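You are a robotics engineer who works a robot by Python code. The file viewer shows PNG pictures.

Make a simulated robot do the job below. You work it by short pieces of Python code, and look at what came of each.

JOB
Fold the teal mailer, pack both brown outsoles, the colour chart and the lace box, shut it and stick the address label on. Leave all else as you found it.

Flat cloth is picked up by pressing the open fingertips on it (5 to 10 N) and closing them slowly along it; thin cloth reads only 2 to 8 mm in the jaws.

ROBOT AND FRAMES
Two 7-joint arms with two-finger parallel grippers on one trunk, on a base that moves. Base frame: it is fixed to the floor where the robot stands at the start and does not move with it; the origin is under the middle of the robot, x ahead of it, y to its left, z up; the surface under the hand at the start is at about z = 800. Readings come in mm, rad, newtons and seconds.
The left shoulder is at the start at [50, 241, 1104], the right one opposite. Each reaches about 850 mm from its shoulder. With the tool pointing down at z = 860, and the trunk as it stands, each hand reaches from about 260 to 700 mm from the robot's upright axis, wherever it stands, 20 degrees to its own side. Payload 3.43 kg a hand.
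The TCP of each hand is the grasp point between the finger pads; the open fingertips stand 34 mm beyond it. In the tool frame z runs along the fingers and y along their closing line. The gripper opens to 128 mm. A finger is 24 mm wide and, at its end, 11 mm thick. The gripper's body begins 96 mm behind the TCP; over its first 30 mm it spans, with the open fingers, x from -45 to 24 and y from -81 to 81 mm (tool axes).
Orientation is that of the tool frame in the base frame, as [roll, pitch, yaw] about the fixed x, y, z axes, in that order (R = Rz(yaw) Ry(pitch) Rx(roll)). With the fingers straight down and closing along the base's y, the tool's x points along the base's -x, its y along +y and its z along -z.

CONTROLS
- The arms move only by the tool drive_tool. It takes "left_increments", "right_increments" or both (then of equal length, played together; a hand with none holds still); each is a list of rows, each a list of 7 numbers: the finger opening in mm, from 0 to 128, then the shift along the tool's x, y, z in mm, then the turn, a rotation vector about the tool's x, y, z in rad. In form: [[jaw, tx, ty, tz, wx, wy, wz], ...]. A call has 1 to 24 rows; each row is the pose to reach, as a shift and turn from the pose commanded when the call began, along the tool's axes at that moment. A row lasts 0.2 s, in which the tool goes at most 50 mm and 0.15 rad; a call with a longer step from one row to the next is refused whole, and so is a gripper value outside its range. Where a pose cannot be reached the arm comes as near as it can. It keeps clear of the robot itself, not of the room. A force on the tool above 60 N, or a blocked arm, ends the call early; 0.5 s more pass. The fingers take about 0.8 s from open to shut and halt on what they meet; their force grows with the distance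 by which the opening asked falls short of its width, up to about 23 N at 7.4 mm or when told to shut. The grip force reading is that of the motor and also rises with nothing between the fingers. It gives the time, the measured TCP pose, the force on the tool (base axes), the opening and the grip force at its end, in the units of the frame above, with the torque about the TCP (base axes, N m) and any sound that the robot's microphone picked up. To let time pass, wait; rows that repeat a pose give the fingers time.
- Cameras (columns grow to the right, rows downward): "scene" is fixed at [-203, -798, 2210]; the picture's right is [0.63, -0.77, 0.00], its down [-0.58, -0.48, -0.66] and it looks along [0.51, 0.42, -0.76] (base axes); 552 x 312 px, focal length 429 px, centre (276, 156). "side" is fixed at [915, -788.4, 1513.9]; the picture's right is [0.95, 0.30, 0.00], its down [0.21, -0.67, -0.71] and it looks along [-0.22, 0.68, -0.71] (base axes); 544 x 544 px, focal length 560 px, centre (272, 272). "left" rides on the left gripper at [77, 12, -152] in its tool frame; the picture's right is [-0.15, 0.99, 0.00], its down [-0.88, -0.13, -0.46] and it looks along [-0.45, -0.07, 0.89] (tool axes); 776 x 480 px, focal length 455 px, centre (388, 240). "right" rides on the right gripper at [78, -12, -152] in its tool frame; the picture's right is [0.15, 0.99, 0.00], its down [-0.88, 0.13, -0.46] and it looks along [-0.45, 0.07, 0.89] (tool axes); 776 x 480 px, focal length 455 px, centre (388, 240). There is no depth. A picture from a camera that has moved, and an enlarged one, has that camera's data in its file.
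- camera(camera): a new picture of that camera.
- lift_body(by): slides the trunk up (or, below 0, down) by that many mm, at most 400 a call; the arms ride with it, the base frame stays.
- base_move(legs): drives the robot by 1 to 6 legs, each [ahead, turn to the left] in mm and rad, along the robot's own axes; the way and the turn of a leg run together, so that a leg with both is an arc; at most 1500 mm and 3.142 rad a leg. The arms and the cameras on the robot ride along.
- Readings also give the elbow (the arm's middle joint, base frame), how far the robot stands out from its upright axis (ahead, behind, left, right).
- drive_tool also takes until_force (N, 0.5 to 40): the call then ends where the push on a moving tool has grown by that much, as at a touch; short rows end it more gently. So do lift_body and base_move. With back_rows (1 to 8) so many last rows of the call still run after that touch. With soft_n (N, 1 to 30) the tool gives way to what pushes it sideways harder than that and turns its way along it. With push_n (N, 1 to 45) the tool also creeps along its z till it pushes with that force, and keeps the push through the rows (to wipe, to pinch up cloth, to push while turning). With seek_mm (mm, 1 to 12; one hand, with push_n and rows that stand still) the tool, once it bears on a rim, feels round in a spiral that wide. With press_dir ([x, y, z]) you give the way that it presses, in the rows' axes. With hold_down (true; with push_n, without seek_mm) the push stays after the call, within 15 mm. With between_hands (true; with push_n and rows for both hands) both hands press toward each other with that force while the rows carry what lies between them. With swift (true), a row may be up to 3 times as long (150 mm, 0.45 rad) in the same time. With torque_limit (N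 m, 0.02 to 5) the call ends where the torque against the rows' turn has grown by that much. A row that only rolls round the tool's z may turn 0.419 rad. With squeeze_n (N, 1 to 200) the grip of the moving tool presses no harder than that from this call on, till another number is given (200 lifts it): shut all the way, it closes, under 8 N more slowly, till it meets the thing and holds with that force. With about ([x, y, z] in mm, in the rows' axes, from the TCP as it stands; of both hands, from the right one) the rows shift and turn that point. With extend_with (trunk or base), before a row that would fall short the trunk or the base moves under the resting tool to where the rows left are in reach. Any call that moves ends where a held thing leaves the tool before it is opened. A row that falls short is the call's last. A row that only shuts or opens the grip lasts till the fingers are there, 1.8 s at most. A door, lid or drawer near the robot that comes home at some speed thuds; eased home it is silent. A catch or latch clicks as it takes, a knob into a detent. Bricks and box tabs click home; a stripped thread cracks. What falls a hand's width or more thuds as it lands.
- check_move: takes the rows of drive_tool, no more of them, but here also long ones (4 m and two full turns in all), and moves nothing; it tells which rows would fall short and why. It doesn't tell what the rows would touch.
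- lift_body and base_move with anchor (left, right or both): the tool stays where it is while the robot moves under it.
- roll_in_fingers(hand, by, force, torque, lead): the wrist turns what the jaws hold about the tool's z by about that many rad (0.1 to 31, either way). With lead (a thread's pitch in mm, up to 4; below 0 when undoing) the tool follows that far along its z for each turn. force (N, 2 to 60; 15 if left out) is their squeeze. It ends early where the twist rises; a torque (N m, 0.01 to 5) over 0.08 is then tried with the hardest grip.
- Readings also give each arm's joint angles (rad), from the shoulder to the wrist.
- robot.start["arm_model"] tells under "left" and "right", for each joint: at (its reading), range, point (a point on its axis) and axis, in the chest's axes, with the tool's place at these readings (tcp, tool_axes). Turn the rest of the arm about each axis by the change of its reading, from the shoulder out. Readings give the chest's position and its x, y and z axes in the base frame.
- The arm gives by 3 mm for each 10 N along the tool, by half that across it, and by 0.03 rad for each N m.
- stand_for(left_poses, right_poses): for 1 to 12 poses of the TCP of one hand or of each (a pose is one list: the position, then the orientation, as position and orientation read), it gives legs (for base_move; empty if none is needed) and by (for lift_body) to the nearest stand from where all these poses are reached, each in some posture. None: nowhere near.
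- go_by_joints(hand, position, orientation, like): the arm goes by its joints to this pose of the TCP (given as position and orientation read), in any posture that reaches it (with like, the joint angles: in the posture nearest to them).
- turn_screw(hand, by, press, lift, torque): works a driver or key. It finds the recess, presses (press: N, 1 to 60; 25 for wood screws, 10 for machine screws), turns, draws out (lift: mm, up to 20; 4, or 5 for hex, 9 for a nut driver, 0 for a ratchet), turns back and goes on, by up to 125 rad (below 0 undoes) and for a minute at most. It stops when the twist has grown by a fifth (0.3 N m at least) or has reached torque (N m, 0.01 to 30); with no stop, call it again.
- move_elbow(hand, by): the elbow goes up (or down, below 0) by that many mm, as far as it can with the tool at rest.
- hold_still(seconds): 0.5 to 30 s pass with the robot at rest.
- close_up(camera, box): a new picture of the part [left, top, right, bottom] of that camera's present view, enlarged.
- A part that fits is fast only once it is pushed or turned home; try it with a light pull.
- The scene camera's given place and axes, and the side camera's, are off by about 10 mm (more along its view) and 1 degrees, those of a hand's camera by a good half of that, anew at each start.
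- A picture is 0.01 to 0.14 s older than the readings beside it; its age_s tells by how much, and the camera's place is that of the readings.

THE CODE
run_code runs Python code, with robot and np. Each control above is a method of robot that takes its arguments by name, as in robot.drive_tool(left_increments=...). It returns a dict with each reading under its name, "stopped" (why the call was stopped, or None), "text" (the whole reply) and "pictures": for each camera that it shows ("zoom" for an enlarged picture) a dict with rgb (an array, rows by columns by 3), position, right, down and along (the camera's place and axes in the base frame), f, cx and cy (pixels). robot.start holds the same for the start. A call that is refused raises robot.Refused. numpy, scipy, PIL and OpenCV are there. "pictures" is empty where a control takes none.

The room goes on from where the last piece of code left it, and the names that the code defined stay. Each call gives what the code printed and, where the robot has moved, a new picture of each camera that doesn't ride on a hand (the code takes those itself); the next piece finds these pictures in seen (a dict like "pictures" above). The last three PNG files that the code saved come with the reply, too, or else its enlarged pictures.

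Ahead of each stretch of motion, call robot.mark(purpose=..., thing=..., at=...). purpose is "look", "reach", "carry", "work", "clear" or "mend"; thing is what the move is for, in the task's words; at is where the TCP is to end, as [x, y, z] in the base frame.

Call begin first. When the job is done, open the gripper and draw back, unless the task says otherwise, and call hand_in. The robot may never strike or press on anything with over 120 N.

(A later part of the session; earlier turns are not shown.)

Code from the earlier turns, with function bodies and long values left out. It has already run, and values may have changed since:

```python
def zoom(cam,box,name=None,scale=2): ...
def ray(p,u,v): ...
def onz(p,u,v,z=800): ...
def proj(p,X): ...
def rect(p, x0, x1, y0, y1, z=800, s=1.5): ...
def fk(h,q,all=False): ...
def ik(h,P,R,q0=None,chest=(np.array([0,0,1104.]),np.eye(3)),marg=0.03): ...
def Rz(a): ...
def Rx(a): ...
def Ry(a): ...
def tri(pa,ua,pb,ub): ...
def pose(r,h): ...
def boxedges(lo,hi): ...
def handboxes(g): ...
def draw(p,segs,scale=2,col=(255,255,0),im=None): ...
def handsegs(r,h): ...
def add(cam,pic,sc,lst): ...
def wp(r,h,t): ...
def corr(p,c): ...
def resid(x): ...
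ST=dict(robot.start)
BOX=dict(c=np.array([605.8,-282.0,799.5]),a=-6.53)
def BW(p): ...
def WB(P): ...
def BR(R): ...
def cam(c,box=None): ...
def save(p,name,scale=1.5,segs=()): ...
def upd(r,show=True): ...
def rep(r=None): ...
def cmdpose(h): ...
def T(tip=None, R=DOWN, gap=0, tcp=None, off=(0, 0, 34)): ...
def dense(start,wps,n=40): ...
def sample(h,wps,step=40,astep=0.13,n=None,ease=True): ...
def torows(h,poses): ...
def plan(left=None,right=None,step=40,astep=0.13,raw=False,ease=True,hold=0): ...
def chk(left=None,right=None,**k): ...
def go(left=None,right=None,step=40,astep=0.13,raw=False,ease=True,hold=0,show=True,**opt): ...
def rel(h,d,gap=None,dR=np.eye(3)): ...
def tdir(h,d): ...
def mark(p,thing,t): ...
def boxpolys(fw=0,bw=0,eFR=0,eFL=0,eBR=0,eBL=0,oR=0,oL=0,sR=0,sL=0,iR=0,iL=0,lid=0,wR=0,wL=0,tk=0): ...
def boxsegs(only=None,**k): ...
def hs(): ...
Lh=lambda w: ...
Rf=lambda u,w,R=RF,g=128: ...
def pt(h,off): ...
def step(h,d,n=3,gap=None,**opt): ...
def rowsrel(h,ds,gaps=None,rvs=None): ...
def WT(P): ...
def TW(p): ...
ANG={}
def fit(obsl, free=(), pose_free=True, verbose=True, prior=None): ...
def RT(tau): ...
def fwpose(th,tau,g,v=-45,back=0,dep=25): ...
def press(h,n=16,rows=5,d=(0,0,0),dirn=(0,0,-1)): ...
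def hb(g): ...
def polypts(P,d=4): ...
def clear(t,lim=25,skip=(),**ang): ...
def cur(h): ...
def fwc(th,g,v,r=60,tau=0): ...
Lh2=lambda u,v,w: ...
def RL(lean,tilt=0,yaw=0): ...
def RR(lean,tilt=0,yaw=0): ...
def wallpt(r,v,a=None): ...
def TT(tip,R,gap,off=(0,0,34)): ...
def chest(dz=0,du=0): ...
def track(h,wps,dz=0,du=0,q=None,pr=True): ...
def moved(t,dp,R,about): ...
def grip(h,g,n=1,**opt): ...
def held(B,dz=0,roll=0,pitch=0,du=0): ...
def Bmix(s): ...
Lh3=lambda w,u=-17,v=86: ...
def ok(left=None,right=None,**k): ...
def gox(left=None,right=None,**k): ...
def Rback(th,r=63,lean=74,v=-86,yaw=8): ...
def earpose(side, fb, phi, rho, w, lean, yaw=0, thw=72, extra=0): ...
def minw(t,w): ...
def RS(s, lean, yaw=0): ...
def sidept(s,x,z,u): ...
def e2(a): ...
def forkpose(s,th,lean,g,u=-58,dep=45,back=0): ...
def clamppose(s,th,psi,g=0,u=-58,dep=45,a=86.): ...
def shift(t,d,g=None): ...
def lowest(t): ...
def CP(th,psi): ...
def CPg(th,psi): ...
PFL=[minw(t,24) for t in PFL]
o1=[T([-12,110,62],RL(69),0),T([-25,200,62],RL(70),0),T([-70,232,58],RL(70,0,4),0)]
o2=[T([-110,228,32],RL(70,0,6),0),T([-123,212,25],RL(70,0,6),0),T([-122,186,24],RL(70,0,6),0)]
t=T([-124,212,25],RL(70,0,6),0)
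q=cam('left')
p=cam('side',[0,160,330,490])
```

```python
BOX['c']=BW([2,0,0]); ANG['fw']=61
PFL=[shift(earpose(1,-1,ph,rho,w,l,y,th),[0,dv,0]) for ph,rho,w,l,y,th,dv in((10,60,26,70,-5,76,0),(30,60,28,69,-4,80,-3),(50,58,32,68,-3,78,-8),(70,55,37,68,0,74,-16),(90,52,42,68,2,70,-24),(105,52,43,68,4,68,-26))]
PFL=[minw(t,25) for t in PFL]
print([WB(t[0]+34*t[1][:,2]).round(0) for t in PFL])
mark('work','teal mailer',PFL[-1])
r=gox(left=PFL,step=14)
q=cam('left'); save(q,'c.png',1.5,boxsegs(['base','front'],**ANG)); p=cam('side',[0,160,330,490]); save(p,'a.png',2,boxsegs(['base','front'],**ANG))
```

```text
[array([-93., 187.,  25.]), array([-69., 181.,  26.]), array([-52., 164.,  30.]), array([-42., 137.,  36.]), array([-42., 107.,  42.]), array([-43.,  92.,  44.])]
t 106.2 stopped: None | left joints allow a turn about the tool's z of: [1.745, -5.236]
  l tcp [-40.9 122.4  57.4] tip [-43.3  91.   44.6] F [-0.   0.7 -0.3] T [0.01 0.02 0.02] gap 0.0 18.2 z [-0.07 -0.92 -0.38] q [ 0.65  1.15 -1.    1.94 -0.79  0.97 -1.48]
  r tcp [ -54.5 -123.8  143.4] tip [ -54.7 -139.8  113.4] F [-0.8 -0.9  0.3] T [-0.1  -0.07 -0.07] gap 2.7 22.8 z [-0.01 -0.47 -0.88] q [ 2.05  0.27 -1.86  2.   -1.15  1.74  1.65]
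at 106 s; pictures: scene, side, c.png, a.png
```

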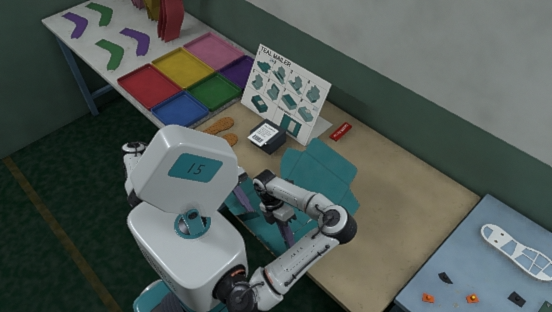

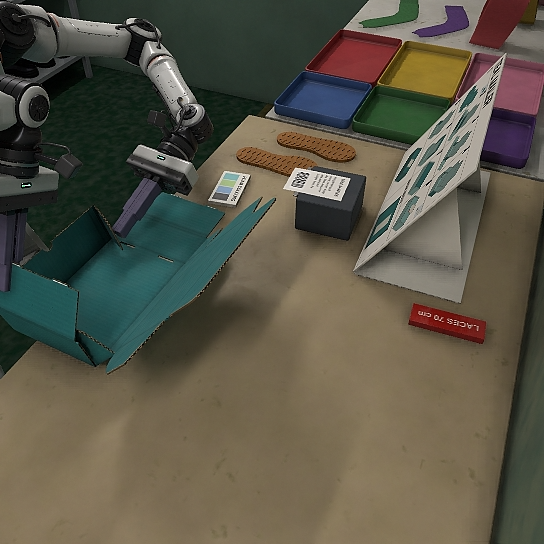

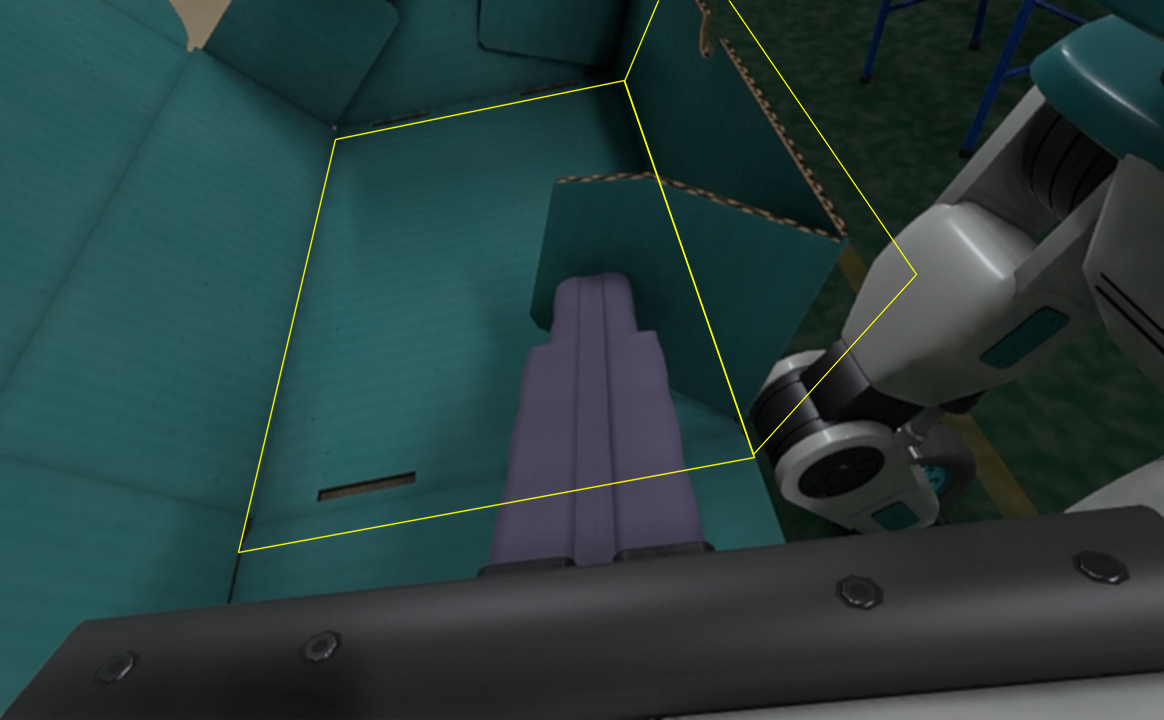

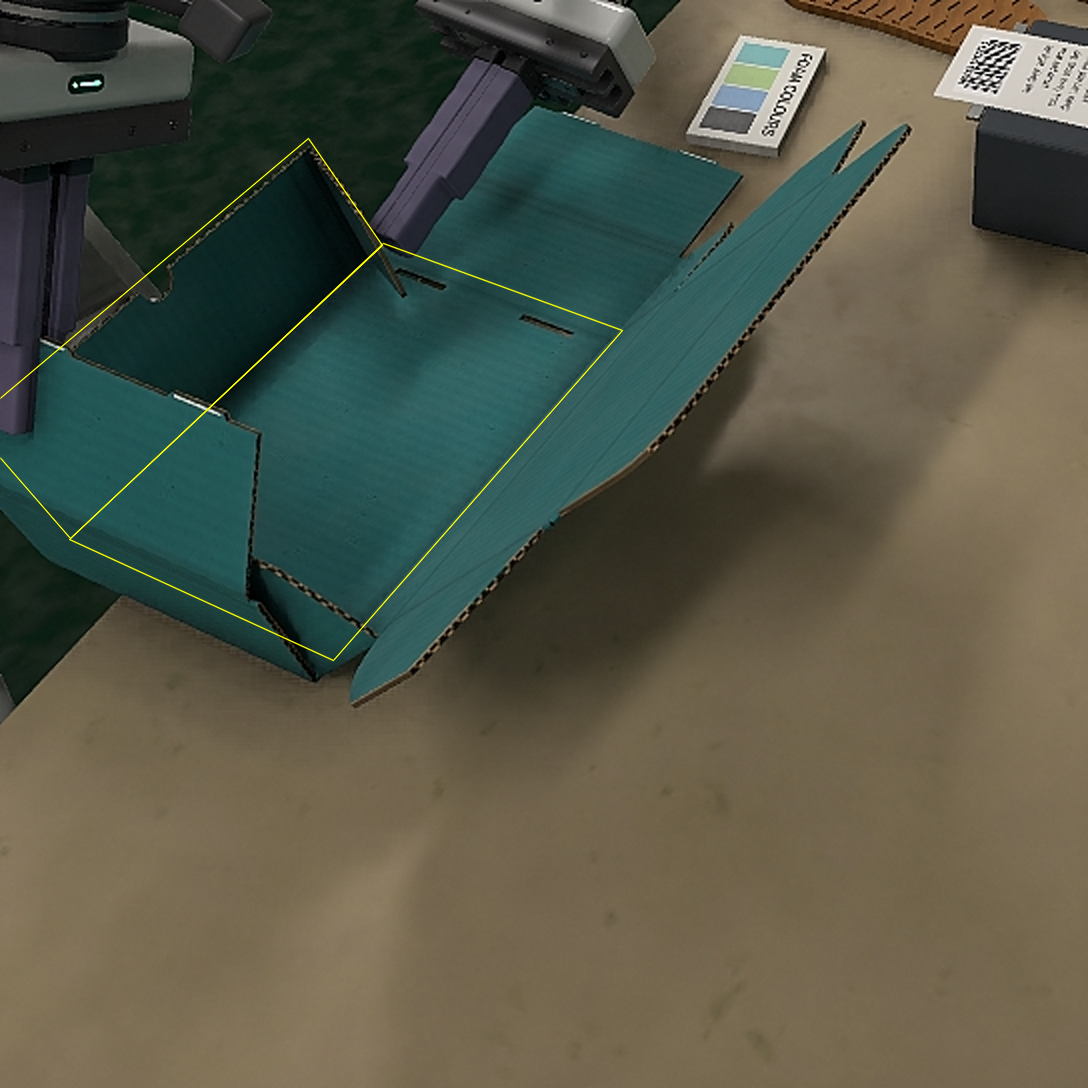

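```python
P2=[shift(earpose(1,-1,ph,rho,w,l,y,th),[0,dv,0]) for ph,rho,w,l,y,th,dv in((130,55,42,68,6,66,-12),(145,55,41,68,8,62,-9))]
r=gox(left=P2,step=10)
save(cam('left'),'a.png',1.2)
out=[shift(earpose(1,-1,120,55,43,68,5,66),[0,-10,0]),T([-36,130,45],RL(70),0),T([-22,178,50],RL(74),0),T([20,225,54],RL(79),40),T([70,236,54],RL(82),110),T([98,228,52],RL(82),128)]
for t in out[2:]: print(WB(t[0]+34*t[1][:,2]).round(0),clear(t,12,eFL=74),lowest(t),WT(t[0]-236*t[1][:,2]).round(0))
mark('reach','teal mailer',out[-1])
r=gox(left=out,step=28)
q=cam('left'); save(q,'c.png',1.5); p=cam('side',[0,160,330,490]); save(p,'b.png',2)
```

```text
t 107.6 stopped: None | left joints allow a turn about the tool's z of: [1.745, -5.236]
  l tcp [-56.5 108.6  57.4] tip [-60.9  77.3  44.8] F [-0.2  1.7  1.2] T [-0.01  0.03 -0.06] gap 0.0 18.0 z [-0.13 -0.92 -0.37] q [ 0.66  1.12 -1.02  1.96 -0.81  1.   -1.47]
  r tcp [ -53.  -124.1  144.2] tip [ -53.1 -140.1  114.2] F [-1.6 -1.3  0.1] T [-0.08 -0.11  0.02] gap 2.7 23.2 z [-0.   -0.47 -0.88] q [ 2.05  0.26 -1.86  2.   -1.15  1.74  1.65]
[-22. 178.  50.] [] {} [-168.  468.  124.]
[ 20. 225.  54.] [] {} [-124.  519.  106.]
[ 70. 236.  54.] [] {} [-73. 530.  92.]
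[ 98. 228.  52.] [] {} [-45. 520.  90.]
t 109.9 stopped: None | left joints allow a turn about the tool's z of: [1.222, -5.061]
  l tcp [ 96.7 262.6  57.8] tip [ 96.7 228.9  53. ] F [-1.7 -0.6  0. ] T [ 0.06 -0.04  0.16] gap 127.4 0.0 z [ 0.   -0.99 -0.14] q [ 0.83  0.84 -0.92  0.95 -0.57  1.6  -1.81]
  r tcp [ -53.  -124.1  143.8] tip [ -53.2 -140.   113.7] F [-0.3  0.1  0.3] T [ 0.03 -0.01 -0.01] gap 2.7 23.3 z [-0.01 -0.47 -0.88] q [ 2.05  0.27 -1.86  2.   -1.15  1.74  1.65]
at 110 s; pictures: scene, side, a.png, c.png, b.png
```

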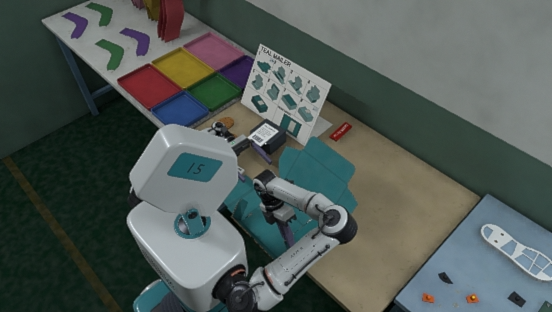

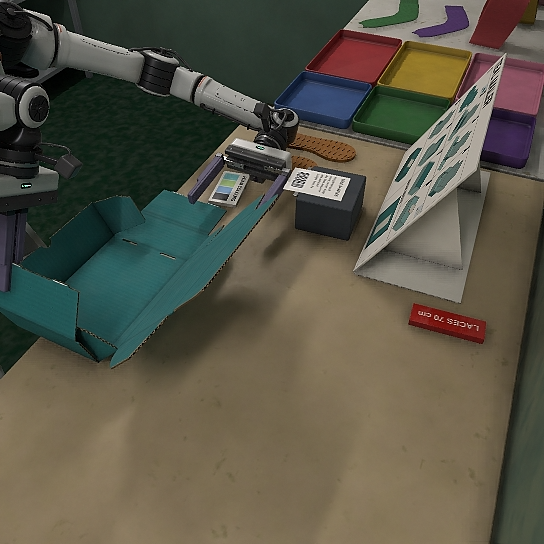

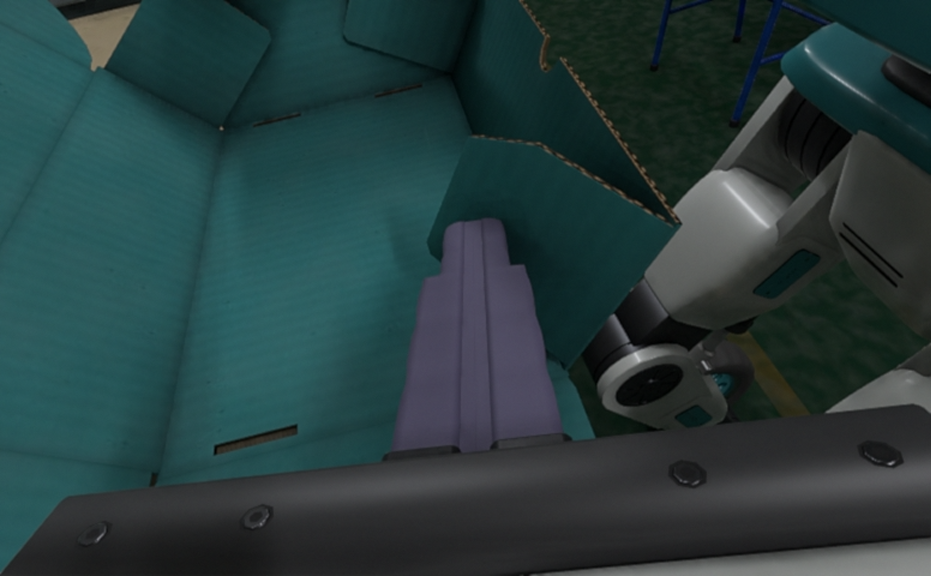

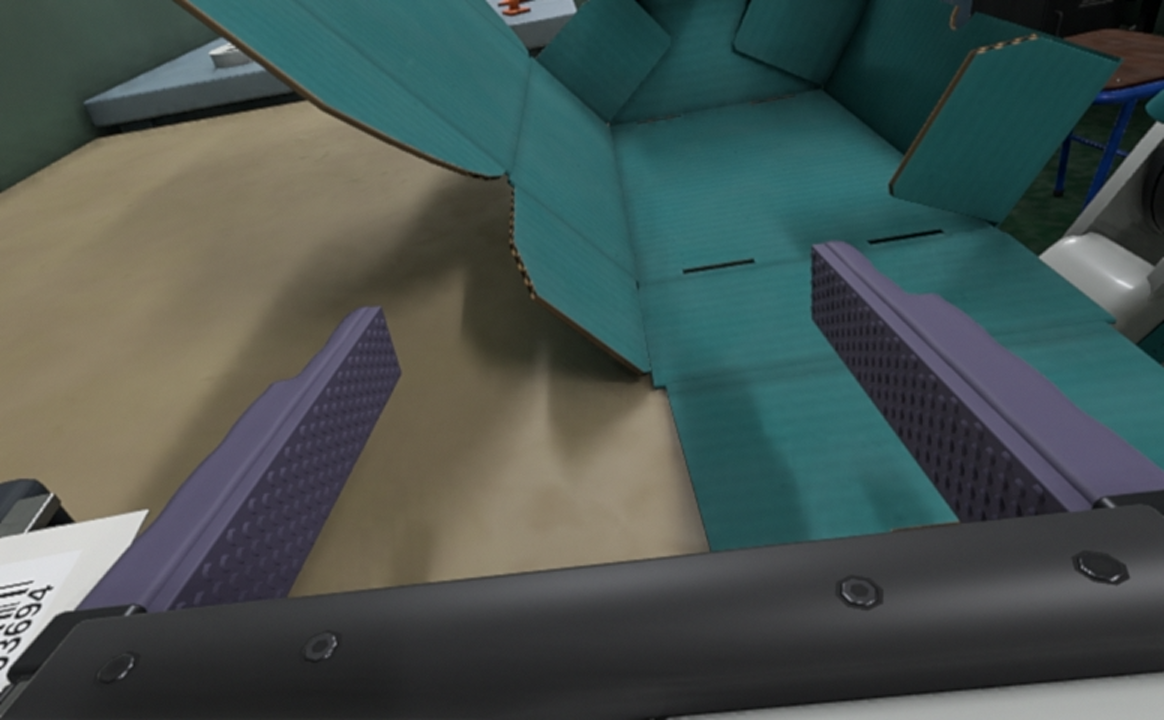

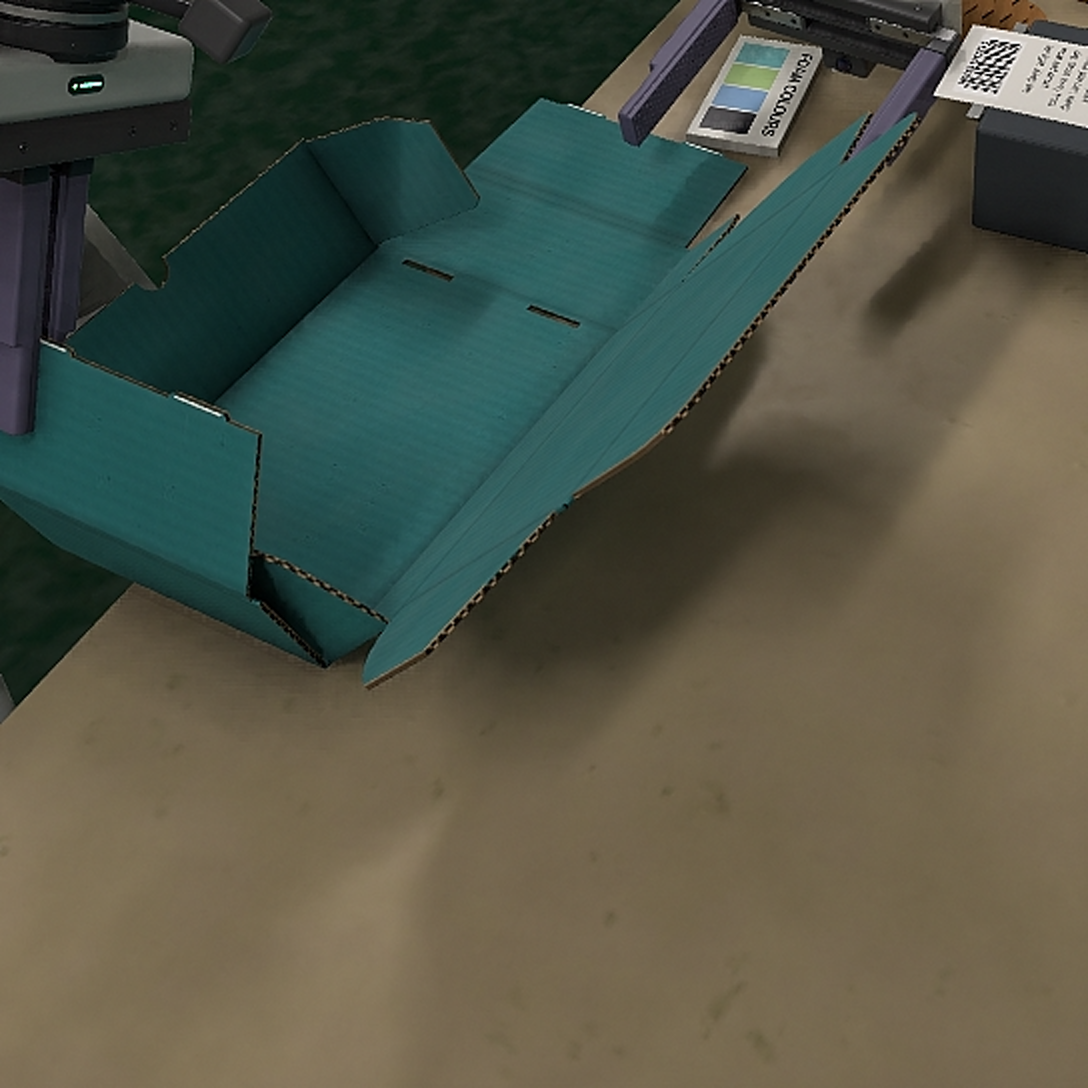

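```python
p=cam('side',[0,140,360,500]); q=cam('left'); r_=cam('right')
save(p,'a.png',2); save(q,'b.png',1); save(r_,'c.png',1)
print(ST['text'] if 'text' in ST else ST.keys())
```

```text
clock: 109.9
left_position: [581.6, 10.5, 857.8]
left_orientation: [-3.106, -1.43, -1.764]
left_ft_force: [-1.8, -0.3, 0.0]
left_ft_torque: [0.05, -0.05, 0.16]
left_finger_gap: 127.4
left_finger_force: 0.0
left_joint angles: [0.826, 0.845, -0.915, 0.946, -0.567, 1.602, -1.81]
left_elbow: [325.0, 250.7, 963.6]
right_position: [372.6, -347.6, 943.8]
right_orientation: [2.656, 0.012, -0.15]
right_ft_force: [-0.3, 0.2, 0.3]
right_ft_torque: [0.03, -0.01, -0.01]
right_finger_gap: 2.7
right_finger_force: 23.3
right_joint angles: [2.046, 0.267, -1.864, 2.002, -1.152, 1.737, 1.649]
right_elbow: [358.0, -521.6, 1240.0]
left joints allow a turn about the tool's z of: [1.222, -5.061]
trunk travel left (down, up): [-276.0, 125.0]
robot x, y, heading: [65.2, -188.4, -0.1]
stands out: [582.0, 280.0, 536.0, 365.0]
chest position: [62.6, -188.1, 1105.2]
chest axes: [[0.9949, -0.1011, 0.0005], [0.1011, 0.9949, 0.0001], [-0.0005, 0.0, 1.0]]
at 110 s; pictures: a.png, b.png, c.png
```

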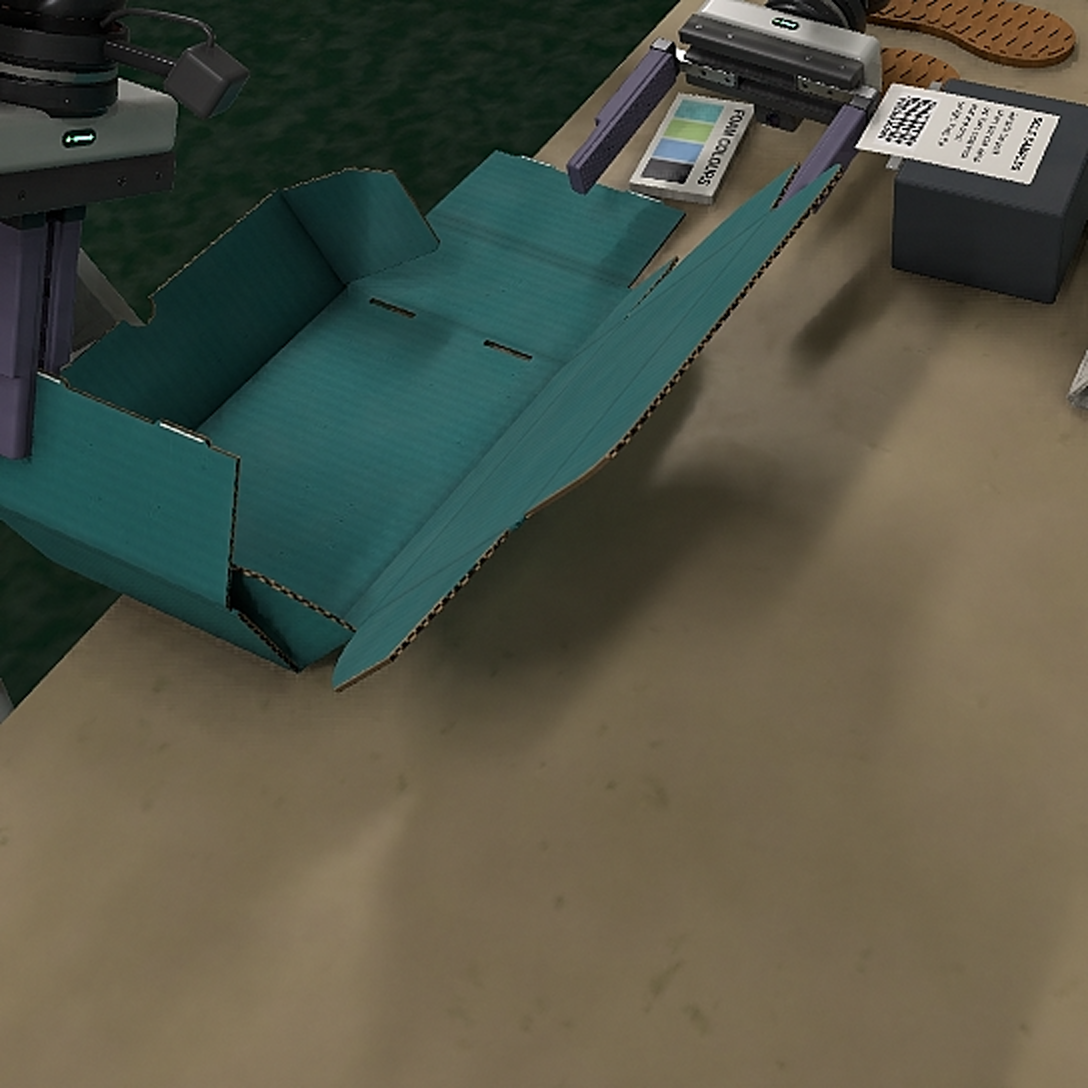

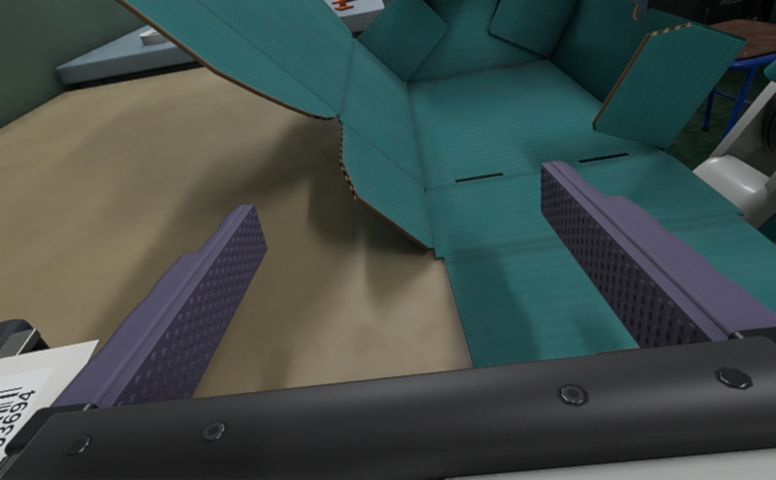

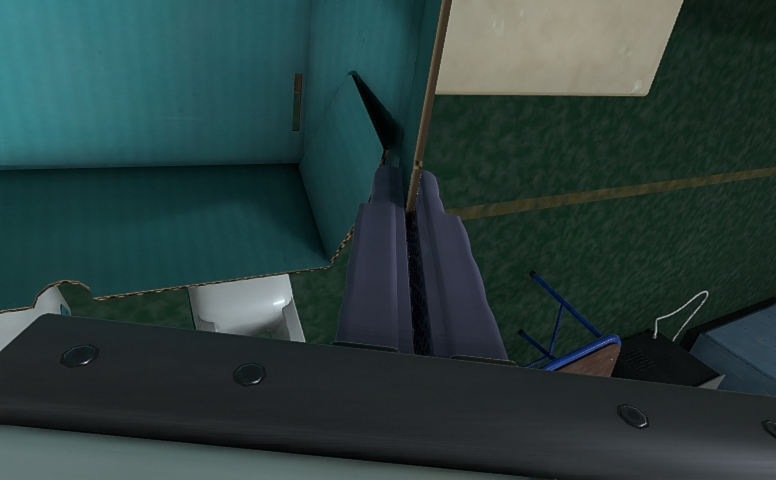

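```python
ANG['eFL']=73
p=cam('side',[0,140,360,500]); q=cam('left'); r_=cam('right')
sg=boxsegs(**ANG)+hs()
save(p,'a.png',2,sg); save(q,'b.png',2,sg); save(r_,'c.png',1,sg)
```

```text
at 110 s; pictures: a.png, b.png, c.png
```

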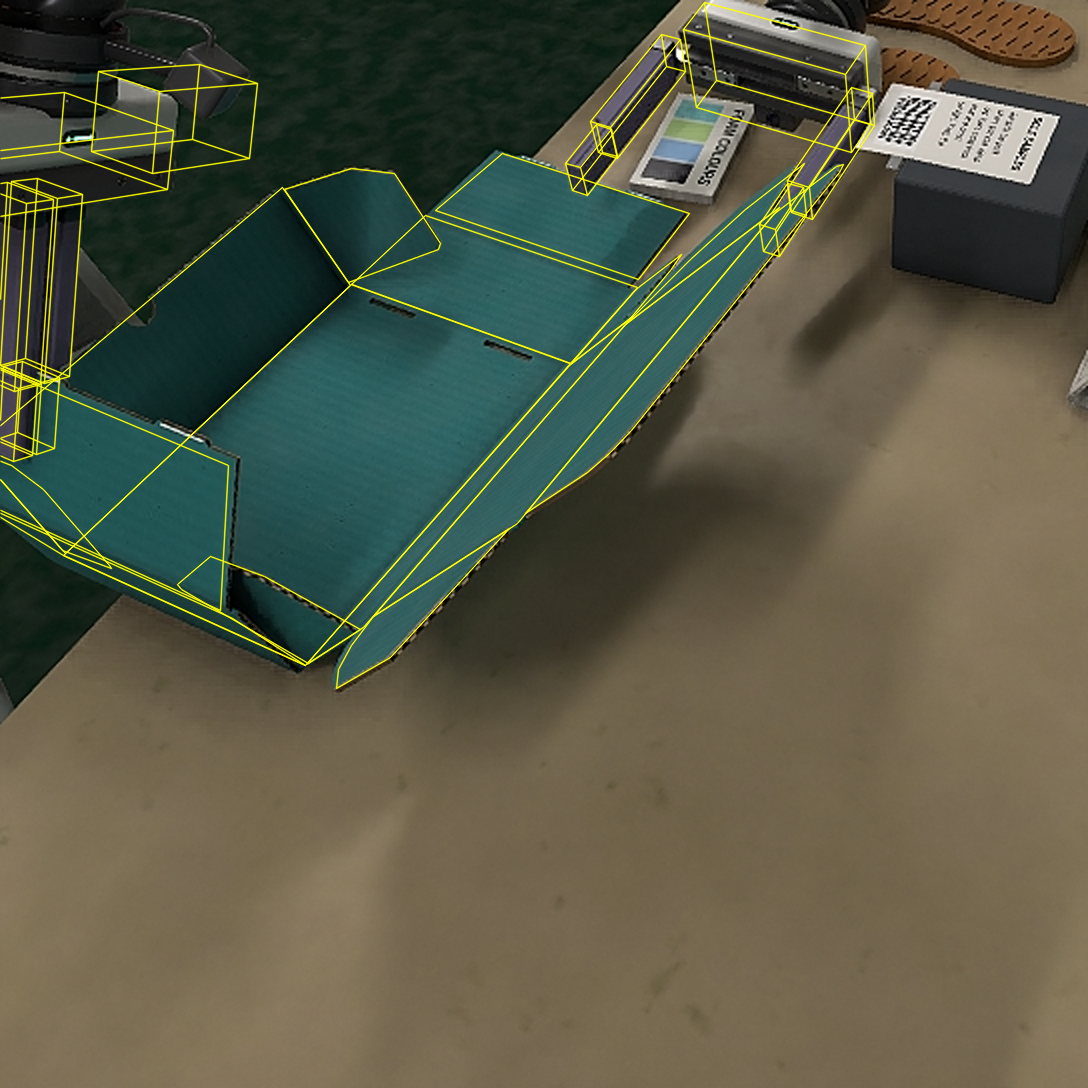

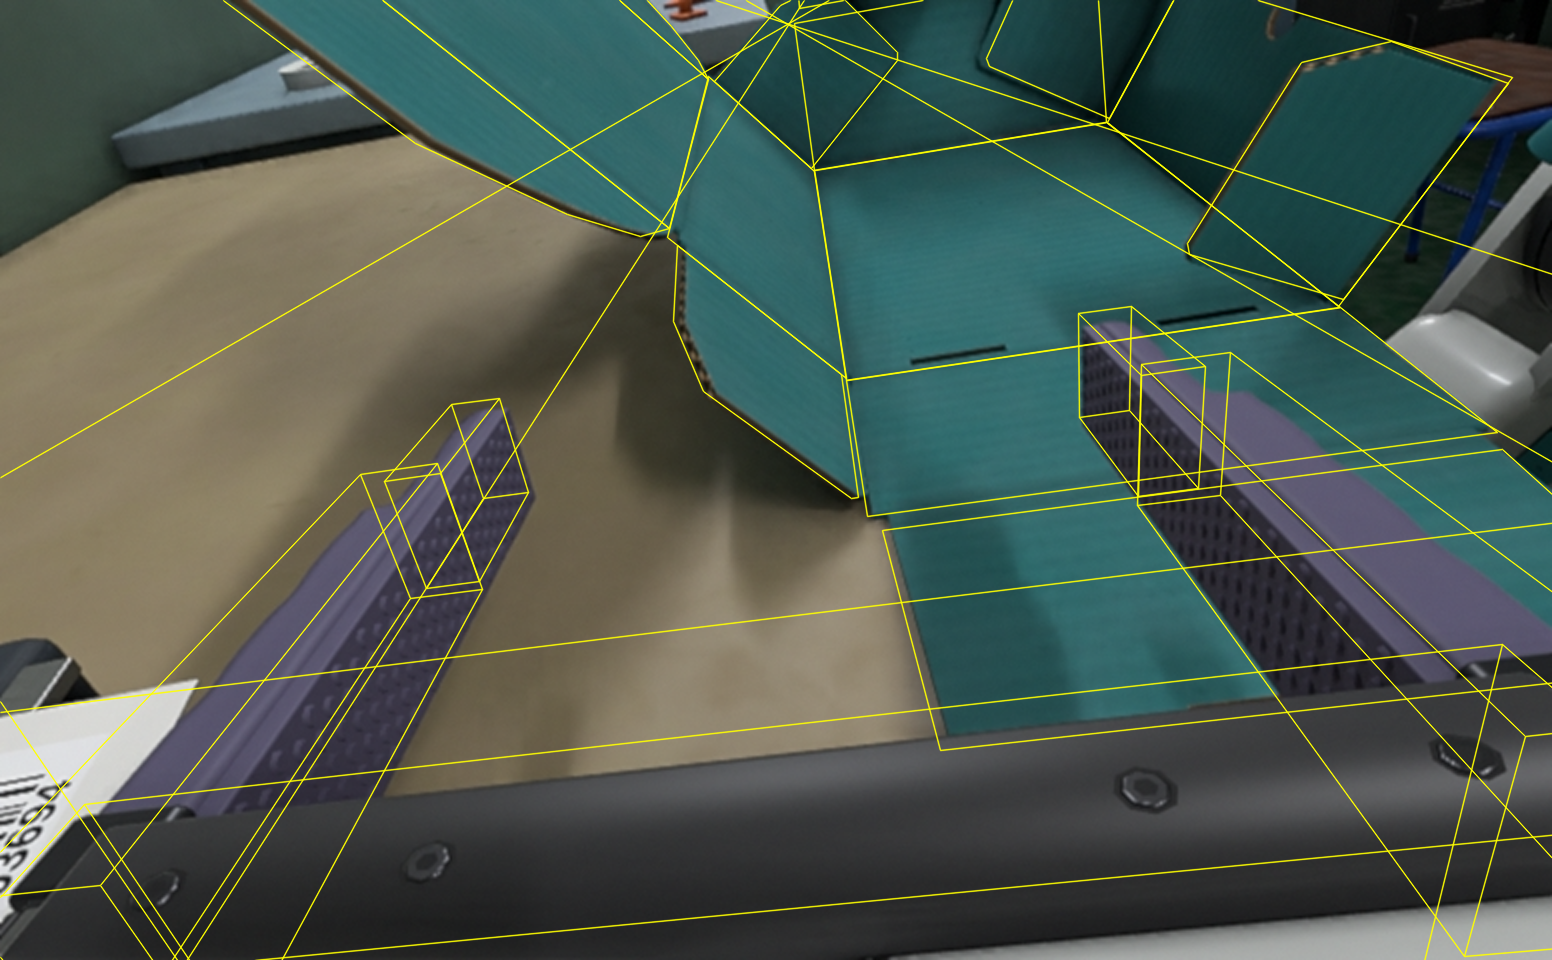

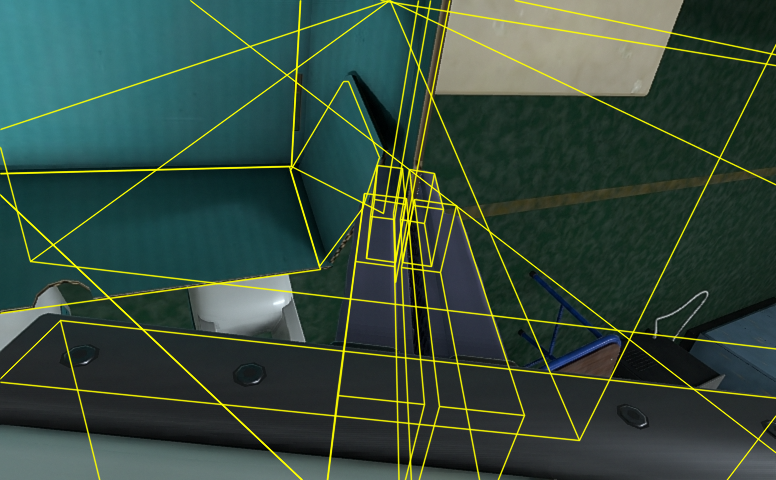

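```python
R82=RL(82)
W=[T((95,185,54),R82,128),T((93,112,56),R82,128),T((76,105,76),R82,128),T((58,105,89),R82,128),T((40,105,99),R82,128),T((22,105,102),R82,128)]
for t,b in zip(W,(50,50,60,70,80,89)):
    print(b,clear(t,12,bw=b))
chk(left=W,step=30)
print(track('left',W))
```

```text
50 []
50 [(7.8, 'wL', 'r2'), (11.1, 'wL', 'f2')]
60 [(0.7, 'wL', 'r2'), (4.1, 'wL', 'f2'), (5.6, 'lid', 'f2')]
70 [(-0.6, 'wL', 'r2'), (1.7, 'wL', 'f2'), (2.5, 'lid', 'f2')]
80 [(0.2, 'wL', 'r2'), (1.4, 'wL', 'f2'), (1.9, 'lid', 'f2'), (7.0, 'eFL', 'r1')]
89 [(1.3, 'wL', 'r2'), (1.5, 'lid', 'f2'), (1.5, 'wL', 'f2'), (5.4, 'eFL', 'r1'), (8.4, 'eFL', 'f1'), (11.5, 'back', 'f2')]
8 rows: every row is in reach
   l err 0.0 q [ 0.79  0.84 -0.92  1.1  -0.57  1.47 -1.76] elbow [-343.  496.  160.]
   l err 0.0 q [ 0.77  0.8  -0.95  1.29 -0.6   1.26 -1.69] elbow [-340.  486.  149.]
   l err 0.0 q [ 0.75  0.86 -0.93  1.43 -0.59  1.2  -1.64] elbow [-352.  501.  157.]
   l err 0.0 q [ 0.72  0.93 -0.92  1.54 -0.58  1.15 -1.61] elbow [-366.  514.  164.]
   l err 0.0 q [ 0.69  0.99 -0.91  1.63 -0.56  1.12 -1.6 ] elbow [-380.  525.  172.]
   l err 0.0 q [ 0.65  1.04 -0.9   1.71 -0.54  1.08 -1.61] elbow [-394.  534.  178.]
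[ 0.65  1.04 -0.9   1.71 -0.54  1.08 -1.61]
at 110 s; pictures: scene, side
```

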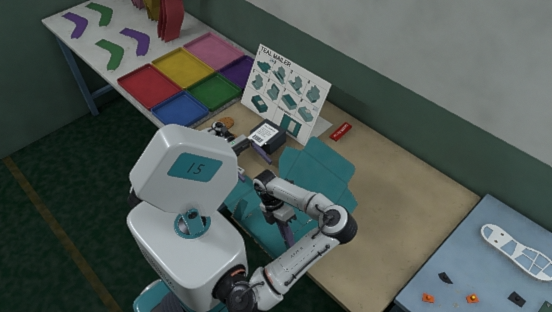

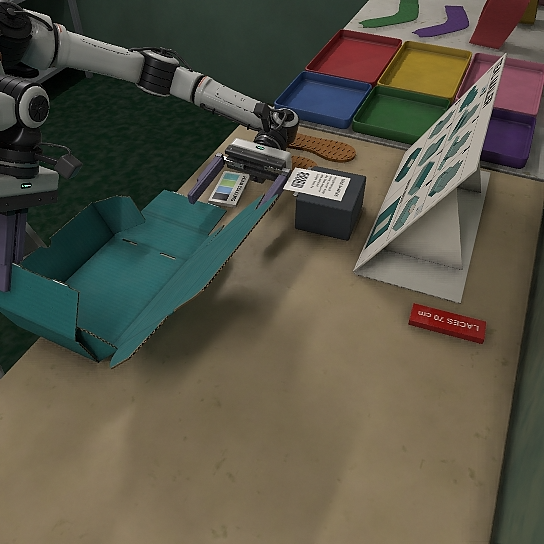

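```python
W[-1]=T((21,105,101),R82,128)
mark('work','teal mailer: back wall upright',W[-1])
gox(left=W,step=24)
p=cam('side',[0,100,360,460]); q=cam('left'); r_=cam('right')
A=dict(ANG,bw=90); sg=boxsegs(**A)
save(p,'a.png',2,sg); save(q,'b.png',1.5,boxsegs(['base','front','eFL','back','oL'],**A)); save(r_,'c.png',1)
```

```text
t 112.3 stopped: None | left joints allow a turn about the tool's z of: [1.745, -5.411]
  l tcp [ 22.3 137.5 105.5] tip [ 22.4 103.9 100.8] F [ 0.5  0.6 -1.3] T [-0.    0.01  0.05] gap 128.1 0.0 z [ 0.01 -0.99 -0.14] q [ 0.65  1.04 -0.89  1.72 -0.54  1.08 -1.61]
  r tcp [ -54.5 -123.4  143.5] tip [ -54.7 -139.3  113.4] F [-1.7 -0.3  0.5] T [0.04 0.03 0.11] gap 2.7 23.2 z [-0.01 -0.47 -0.88] q [ 2.05  0.27 -1.86  2.   -1.15  1.74  1.64]
at 112 s; pictures: scene, side, a.png, b.png, c.png
```

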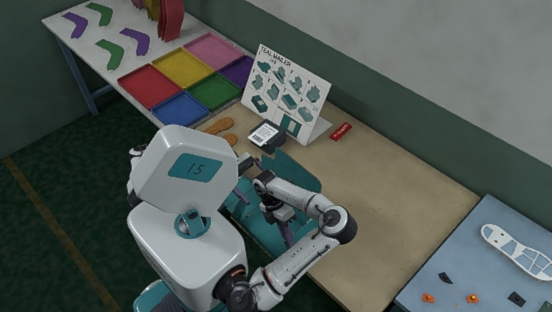

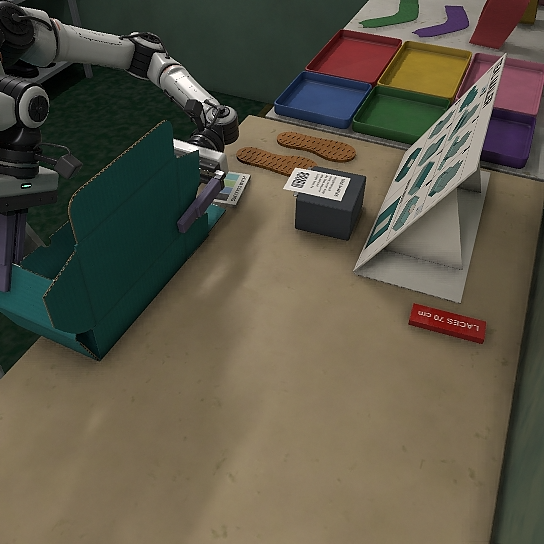

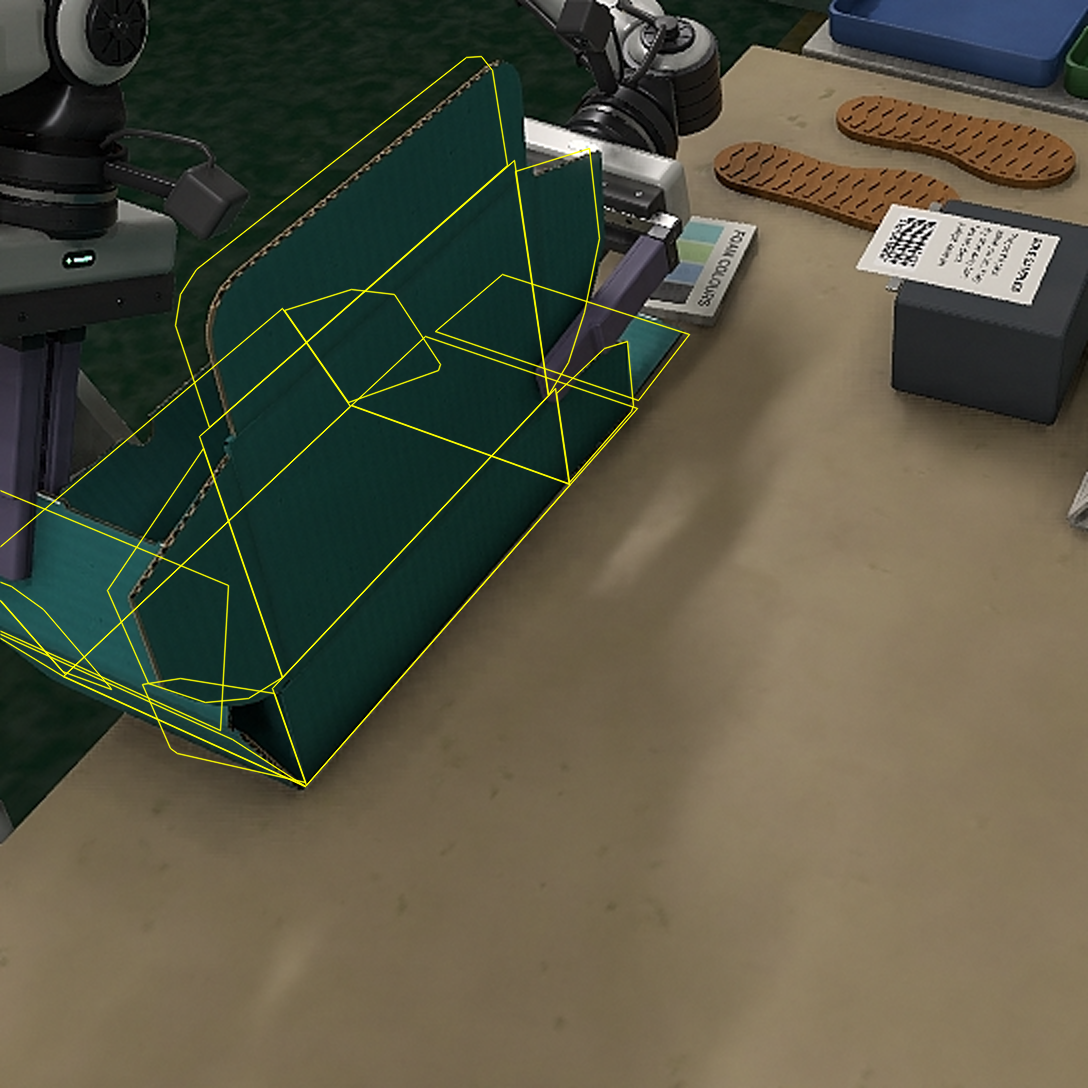

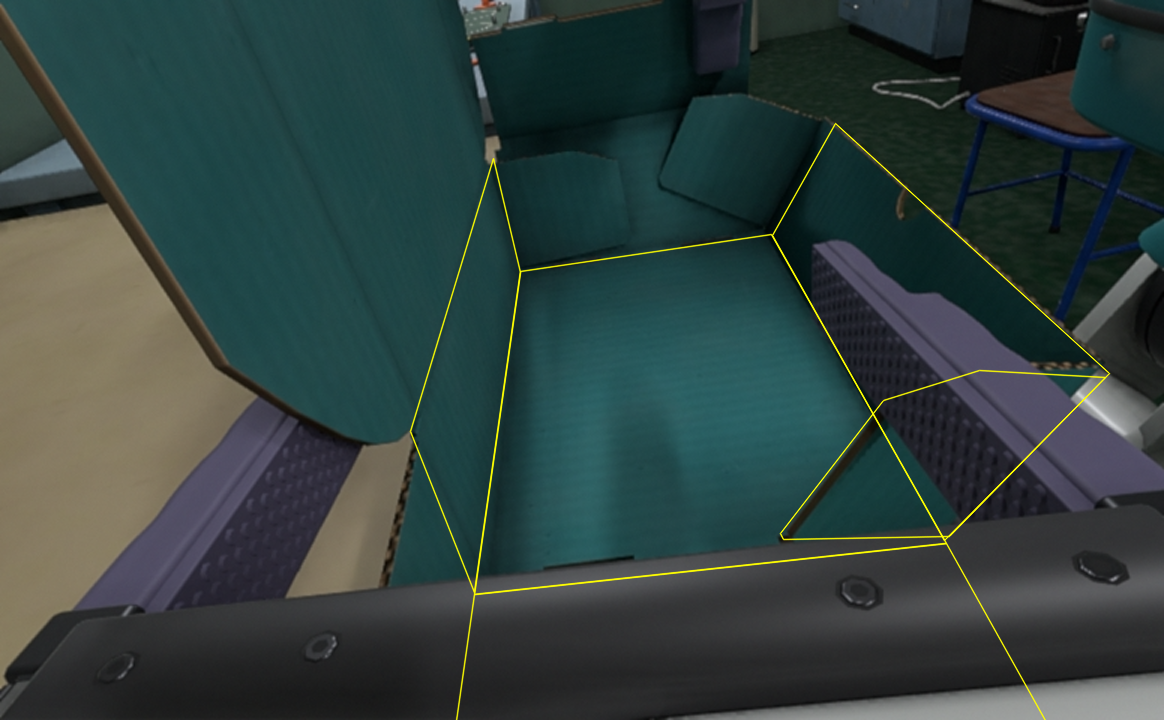

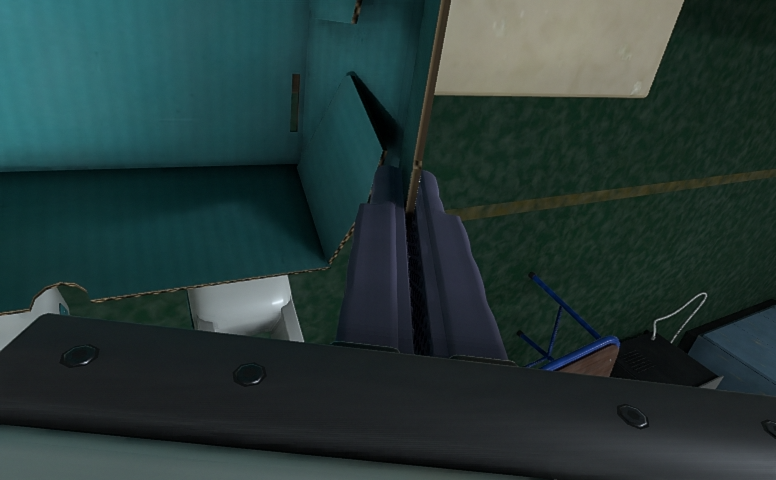

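```python
ANG['bw']=87
fit([(p,2,[((231,437),'tuck',0),((131,597),'wR',4),((303,789),'base',1),((600,152),'wL',4),((283,692),'back',1)]),
     (q,1.5,[((773,234),'base',0),((828,119),'front',1),((1108,372),'front',2),((783,538),'eFL',2),((411,433),'back',2)])],free=['bw','fw','eFL','wL'])
rep()
pol=boxpolys(**ANG); print(pol['eFL'].round(1))
z=cam('left',[480,130,776,400]); save(z,'a.png',1.5)
```

```text
box [ 442.69 -233.61  800.  ] -8.52 table frame [-167.55   29.53    0.  ] -1.99 {'fw': 63.8, 'bw': 86.8, 'eBR': 78.0, 'eFR': 78.0, 'oR': 68.0, 'sR': 5.0, 'iR': 45.0, 'eFL': 73.1, 'wL': 0.8} res 2.1 0.84
t 112.3 stopped: None | left joints allow a turn about the tool's z of: [1.745, -5.411]
  l tcp [ 25.5 137.7 105.5] tip [ 25.3 104.  100.8] F [ 0.5  0.6 -1.3] T [-0.    0.01  0.05] gap 128.1 0.0 z [-0.01 -0.99 -0.14] q [ 0.65  1.04 -0.89  1.72 -0.54  1.08 -1.61]
  r tcp [ -53.9 -122.4  143.5] tip [ -54.4 -138.3  113.4] F [-1.7 -0.3  0.5] T [0.04 0.03 0.11] gap 2.7 23.2 z [-0.01 -0.47 -0.88] q [ 2.05  0.27 -1.86  2.   -1.15  1.74  1.64]
[[ -83.6  124.8    3.7]
 [ -20.8  146.1   34.6]
 [ -19.3  147.    38.7]
 [ -42.3  147.    85.3]
 [ -68.9  139.9   86.2]
 [-114.9  124.8   67.5]]
at 112 s; pictures: a.png
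```

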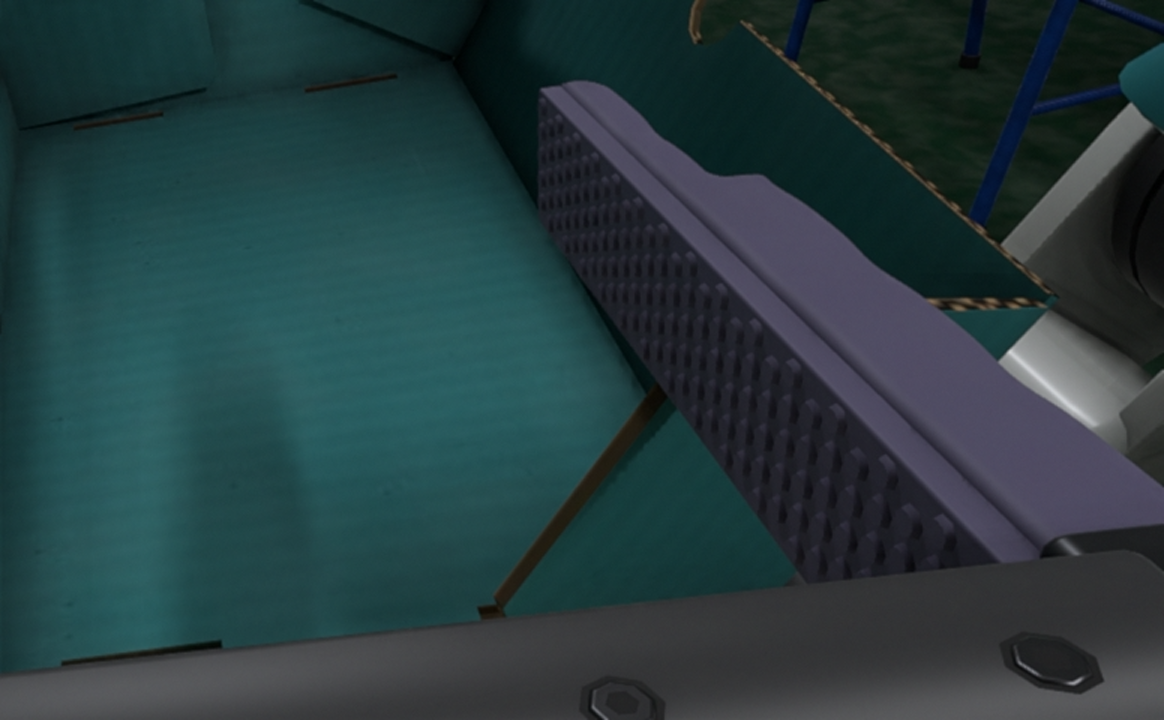

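```python
up0=-38.7; w0=90.5; n=10
a0=np.radians(19.9); r0=89.5
rows=[]
fp=[up0,up0]+[up0+r0*(np.sin(a0+np.radians(26.2)*k/n)-np.sin(a0)) for k in range(1,n+1)]
ww=[95,w0]+[w0+r0*(np.cos(a0+np.radians(26.2)*k/n)-np.cos(a0)) for k in range(1,n+1)]
rp=[89.3,89.3]+list(np.linspace(88.8,85,n))
gp=[b-a for a,b in zip(fp,rp)]
gl=gp[1:]+[gp[-1]]
W=[T(((a+b)/2,104,w),R82,min(128,g)) for a,b,w,g in zip(fp,rp,ww,gl)]
print(np.round(gl,1),np.round(ww,1))
mark('work','teal mailer: front wall upright by its ear',W[-1])
gox(left=W,raw=True)
p=cam('side',[0,100,360,460]); q=cam('left'); r_=cam('right')
A=dict(ANG,bw=90,fw=90); sg=boxsegs(**A)
save(p,'a.png',2,sg); save(q,'b.png',1.5,boxsegs(['base','front','eFL','back','oL'],**A)); save(r_,'c.png',1)
```

```text
[128.  123.7 119.5 115.4 111.4 107.5 103.7 100.   96.5  93.   89.7  89.7] [95.  90.5 89.  87.4 85.5 83.6 81.4 79.1 76.6 74.  71.3 68.4]
t 115.1 stopped: None | left joints allow a turn about the tool's z of: [1.571, -5.411]
  l tcp [ 39.7 137.7  74.9] tip [ 39.6 104.   70.3] F [3.8 0.6 3.3] T [ 0.03  0.18 -0.06] gap 89.7 0.1 z [-0.   -0.99 -0.14] q [ 0.64  0.97 -0.91  1.6  -0.56  1.12 -1.66]
  r tcp [ -53.9 -122.5  143.5] tip [ -53.8 -138.4  113.4] F [-0.8 -1.5 -1. ] T [-0.02 -0.39  0.38] gap 2.7 23.0 z [ 0.   -0.47 -0.88] q [ 2.05  0.27 -1.86  2.01 -1.16  1.74  1.65]
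at 115 s; pictures: scene, side, a.png, b.png, c.png
```

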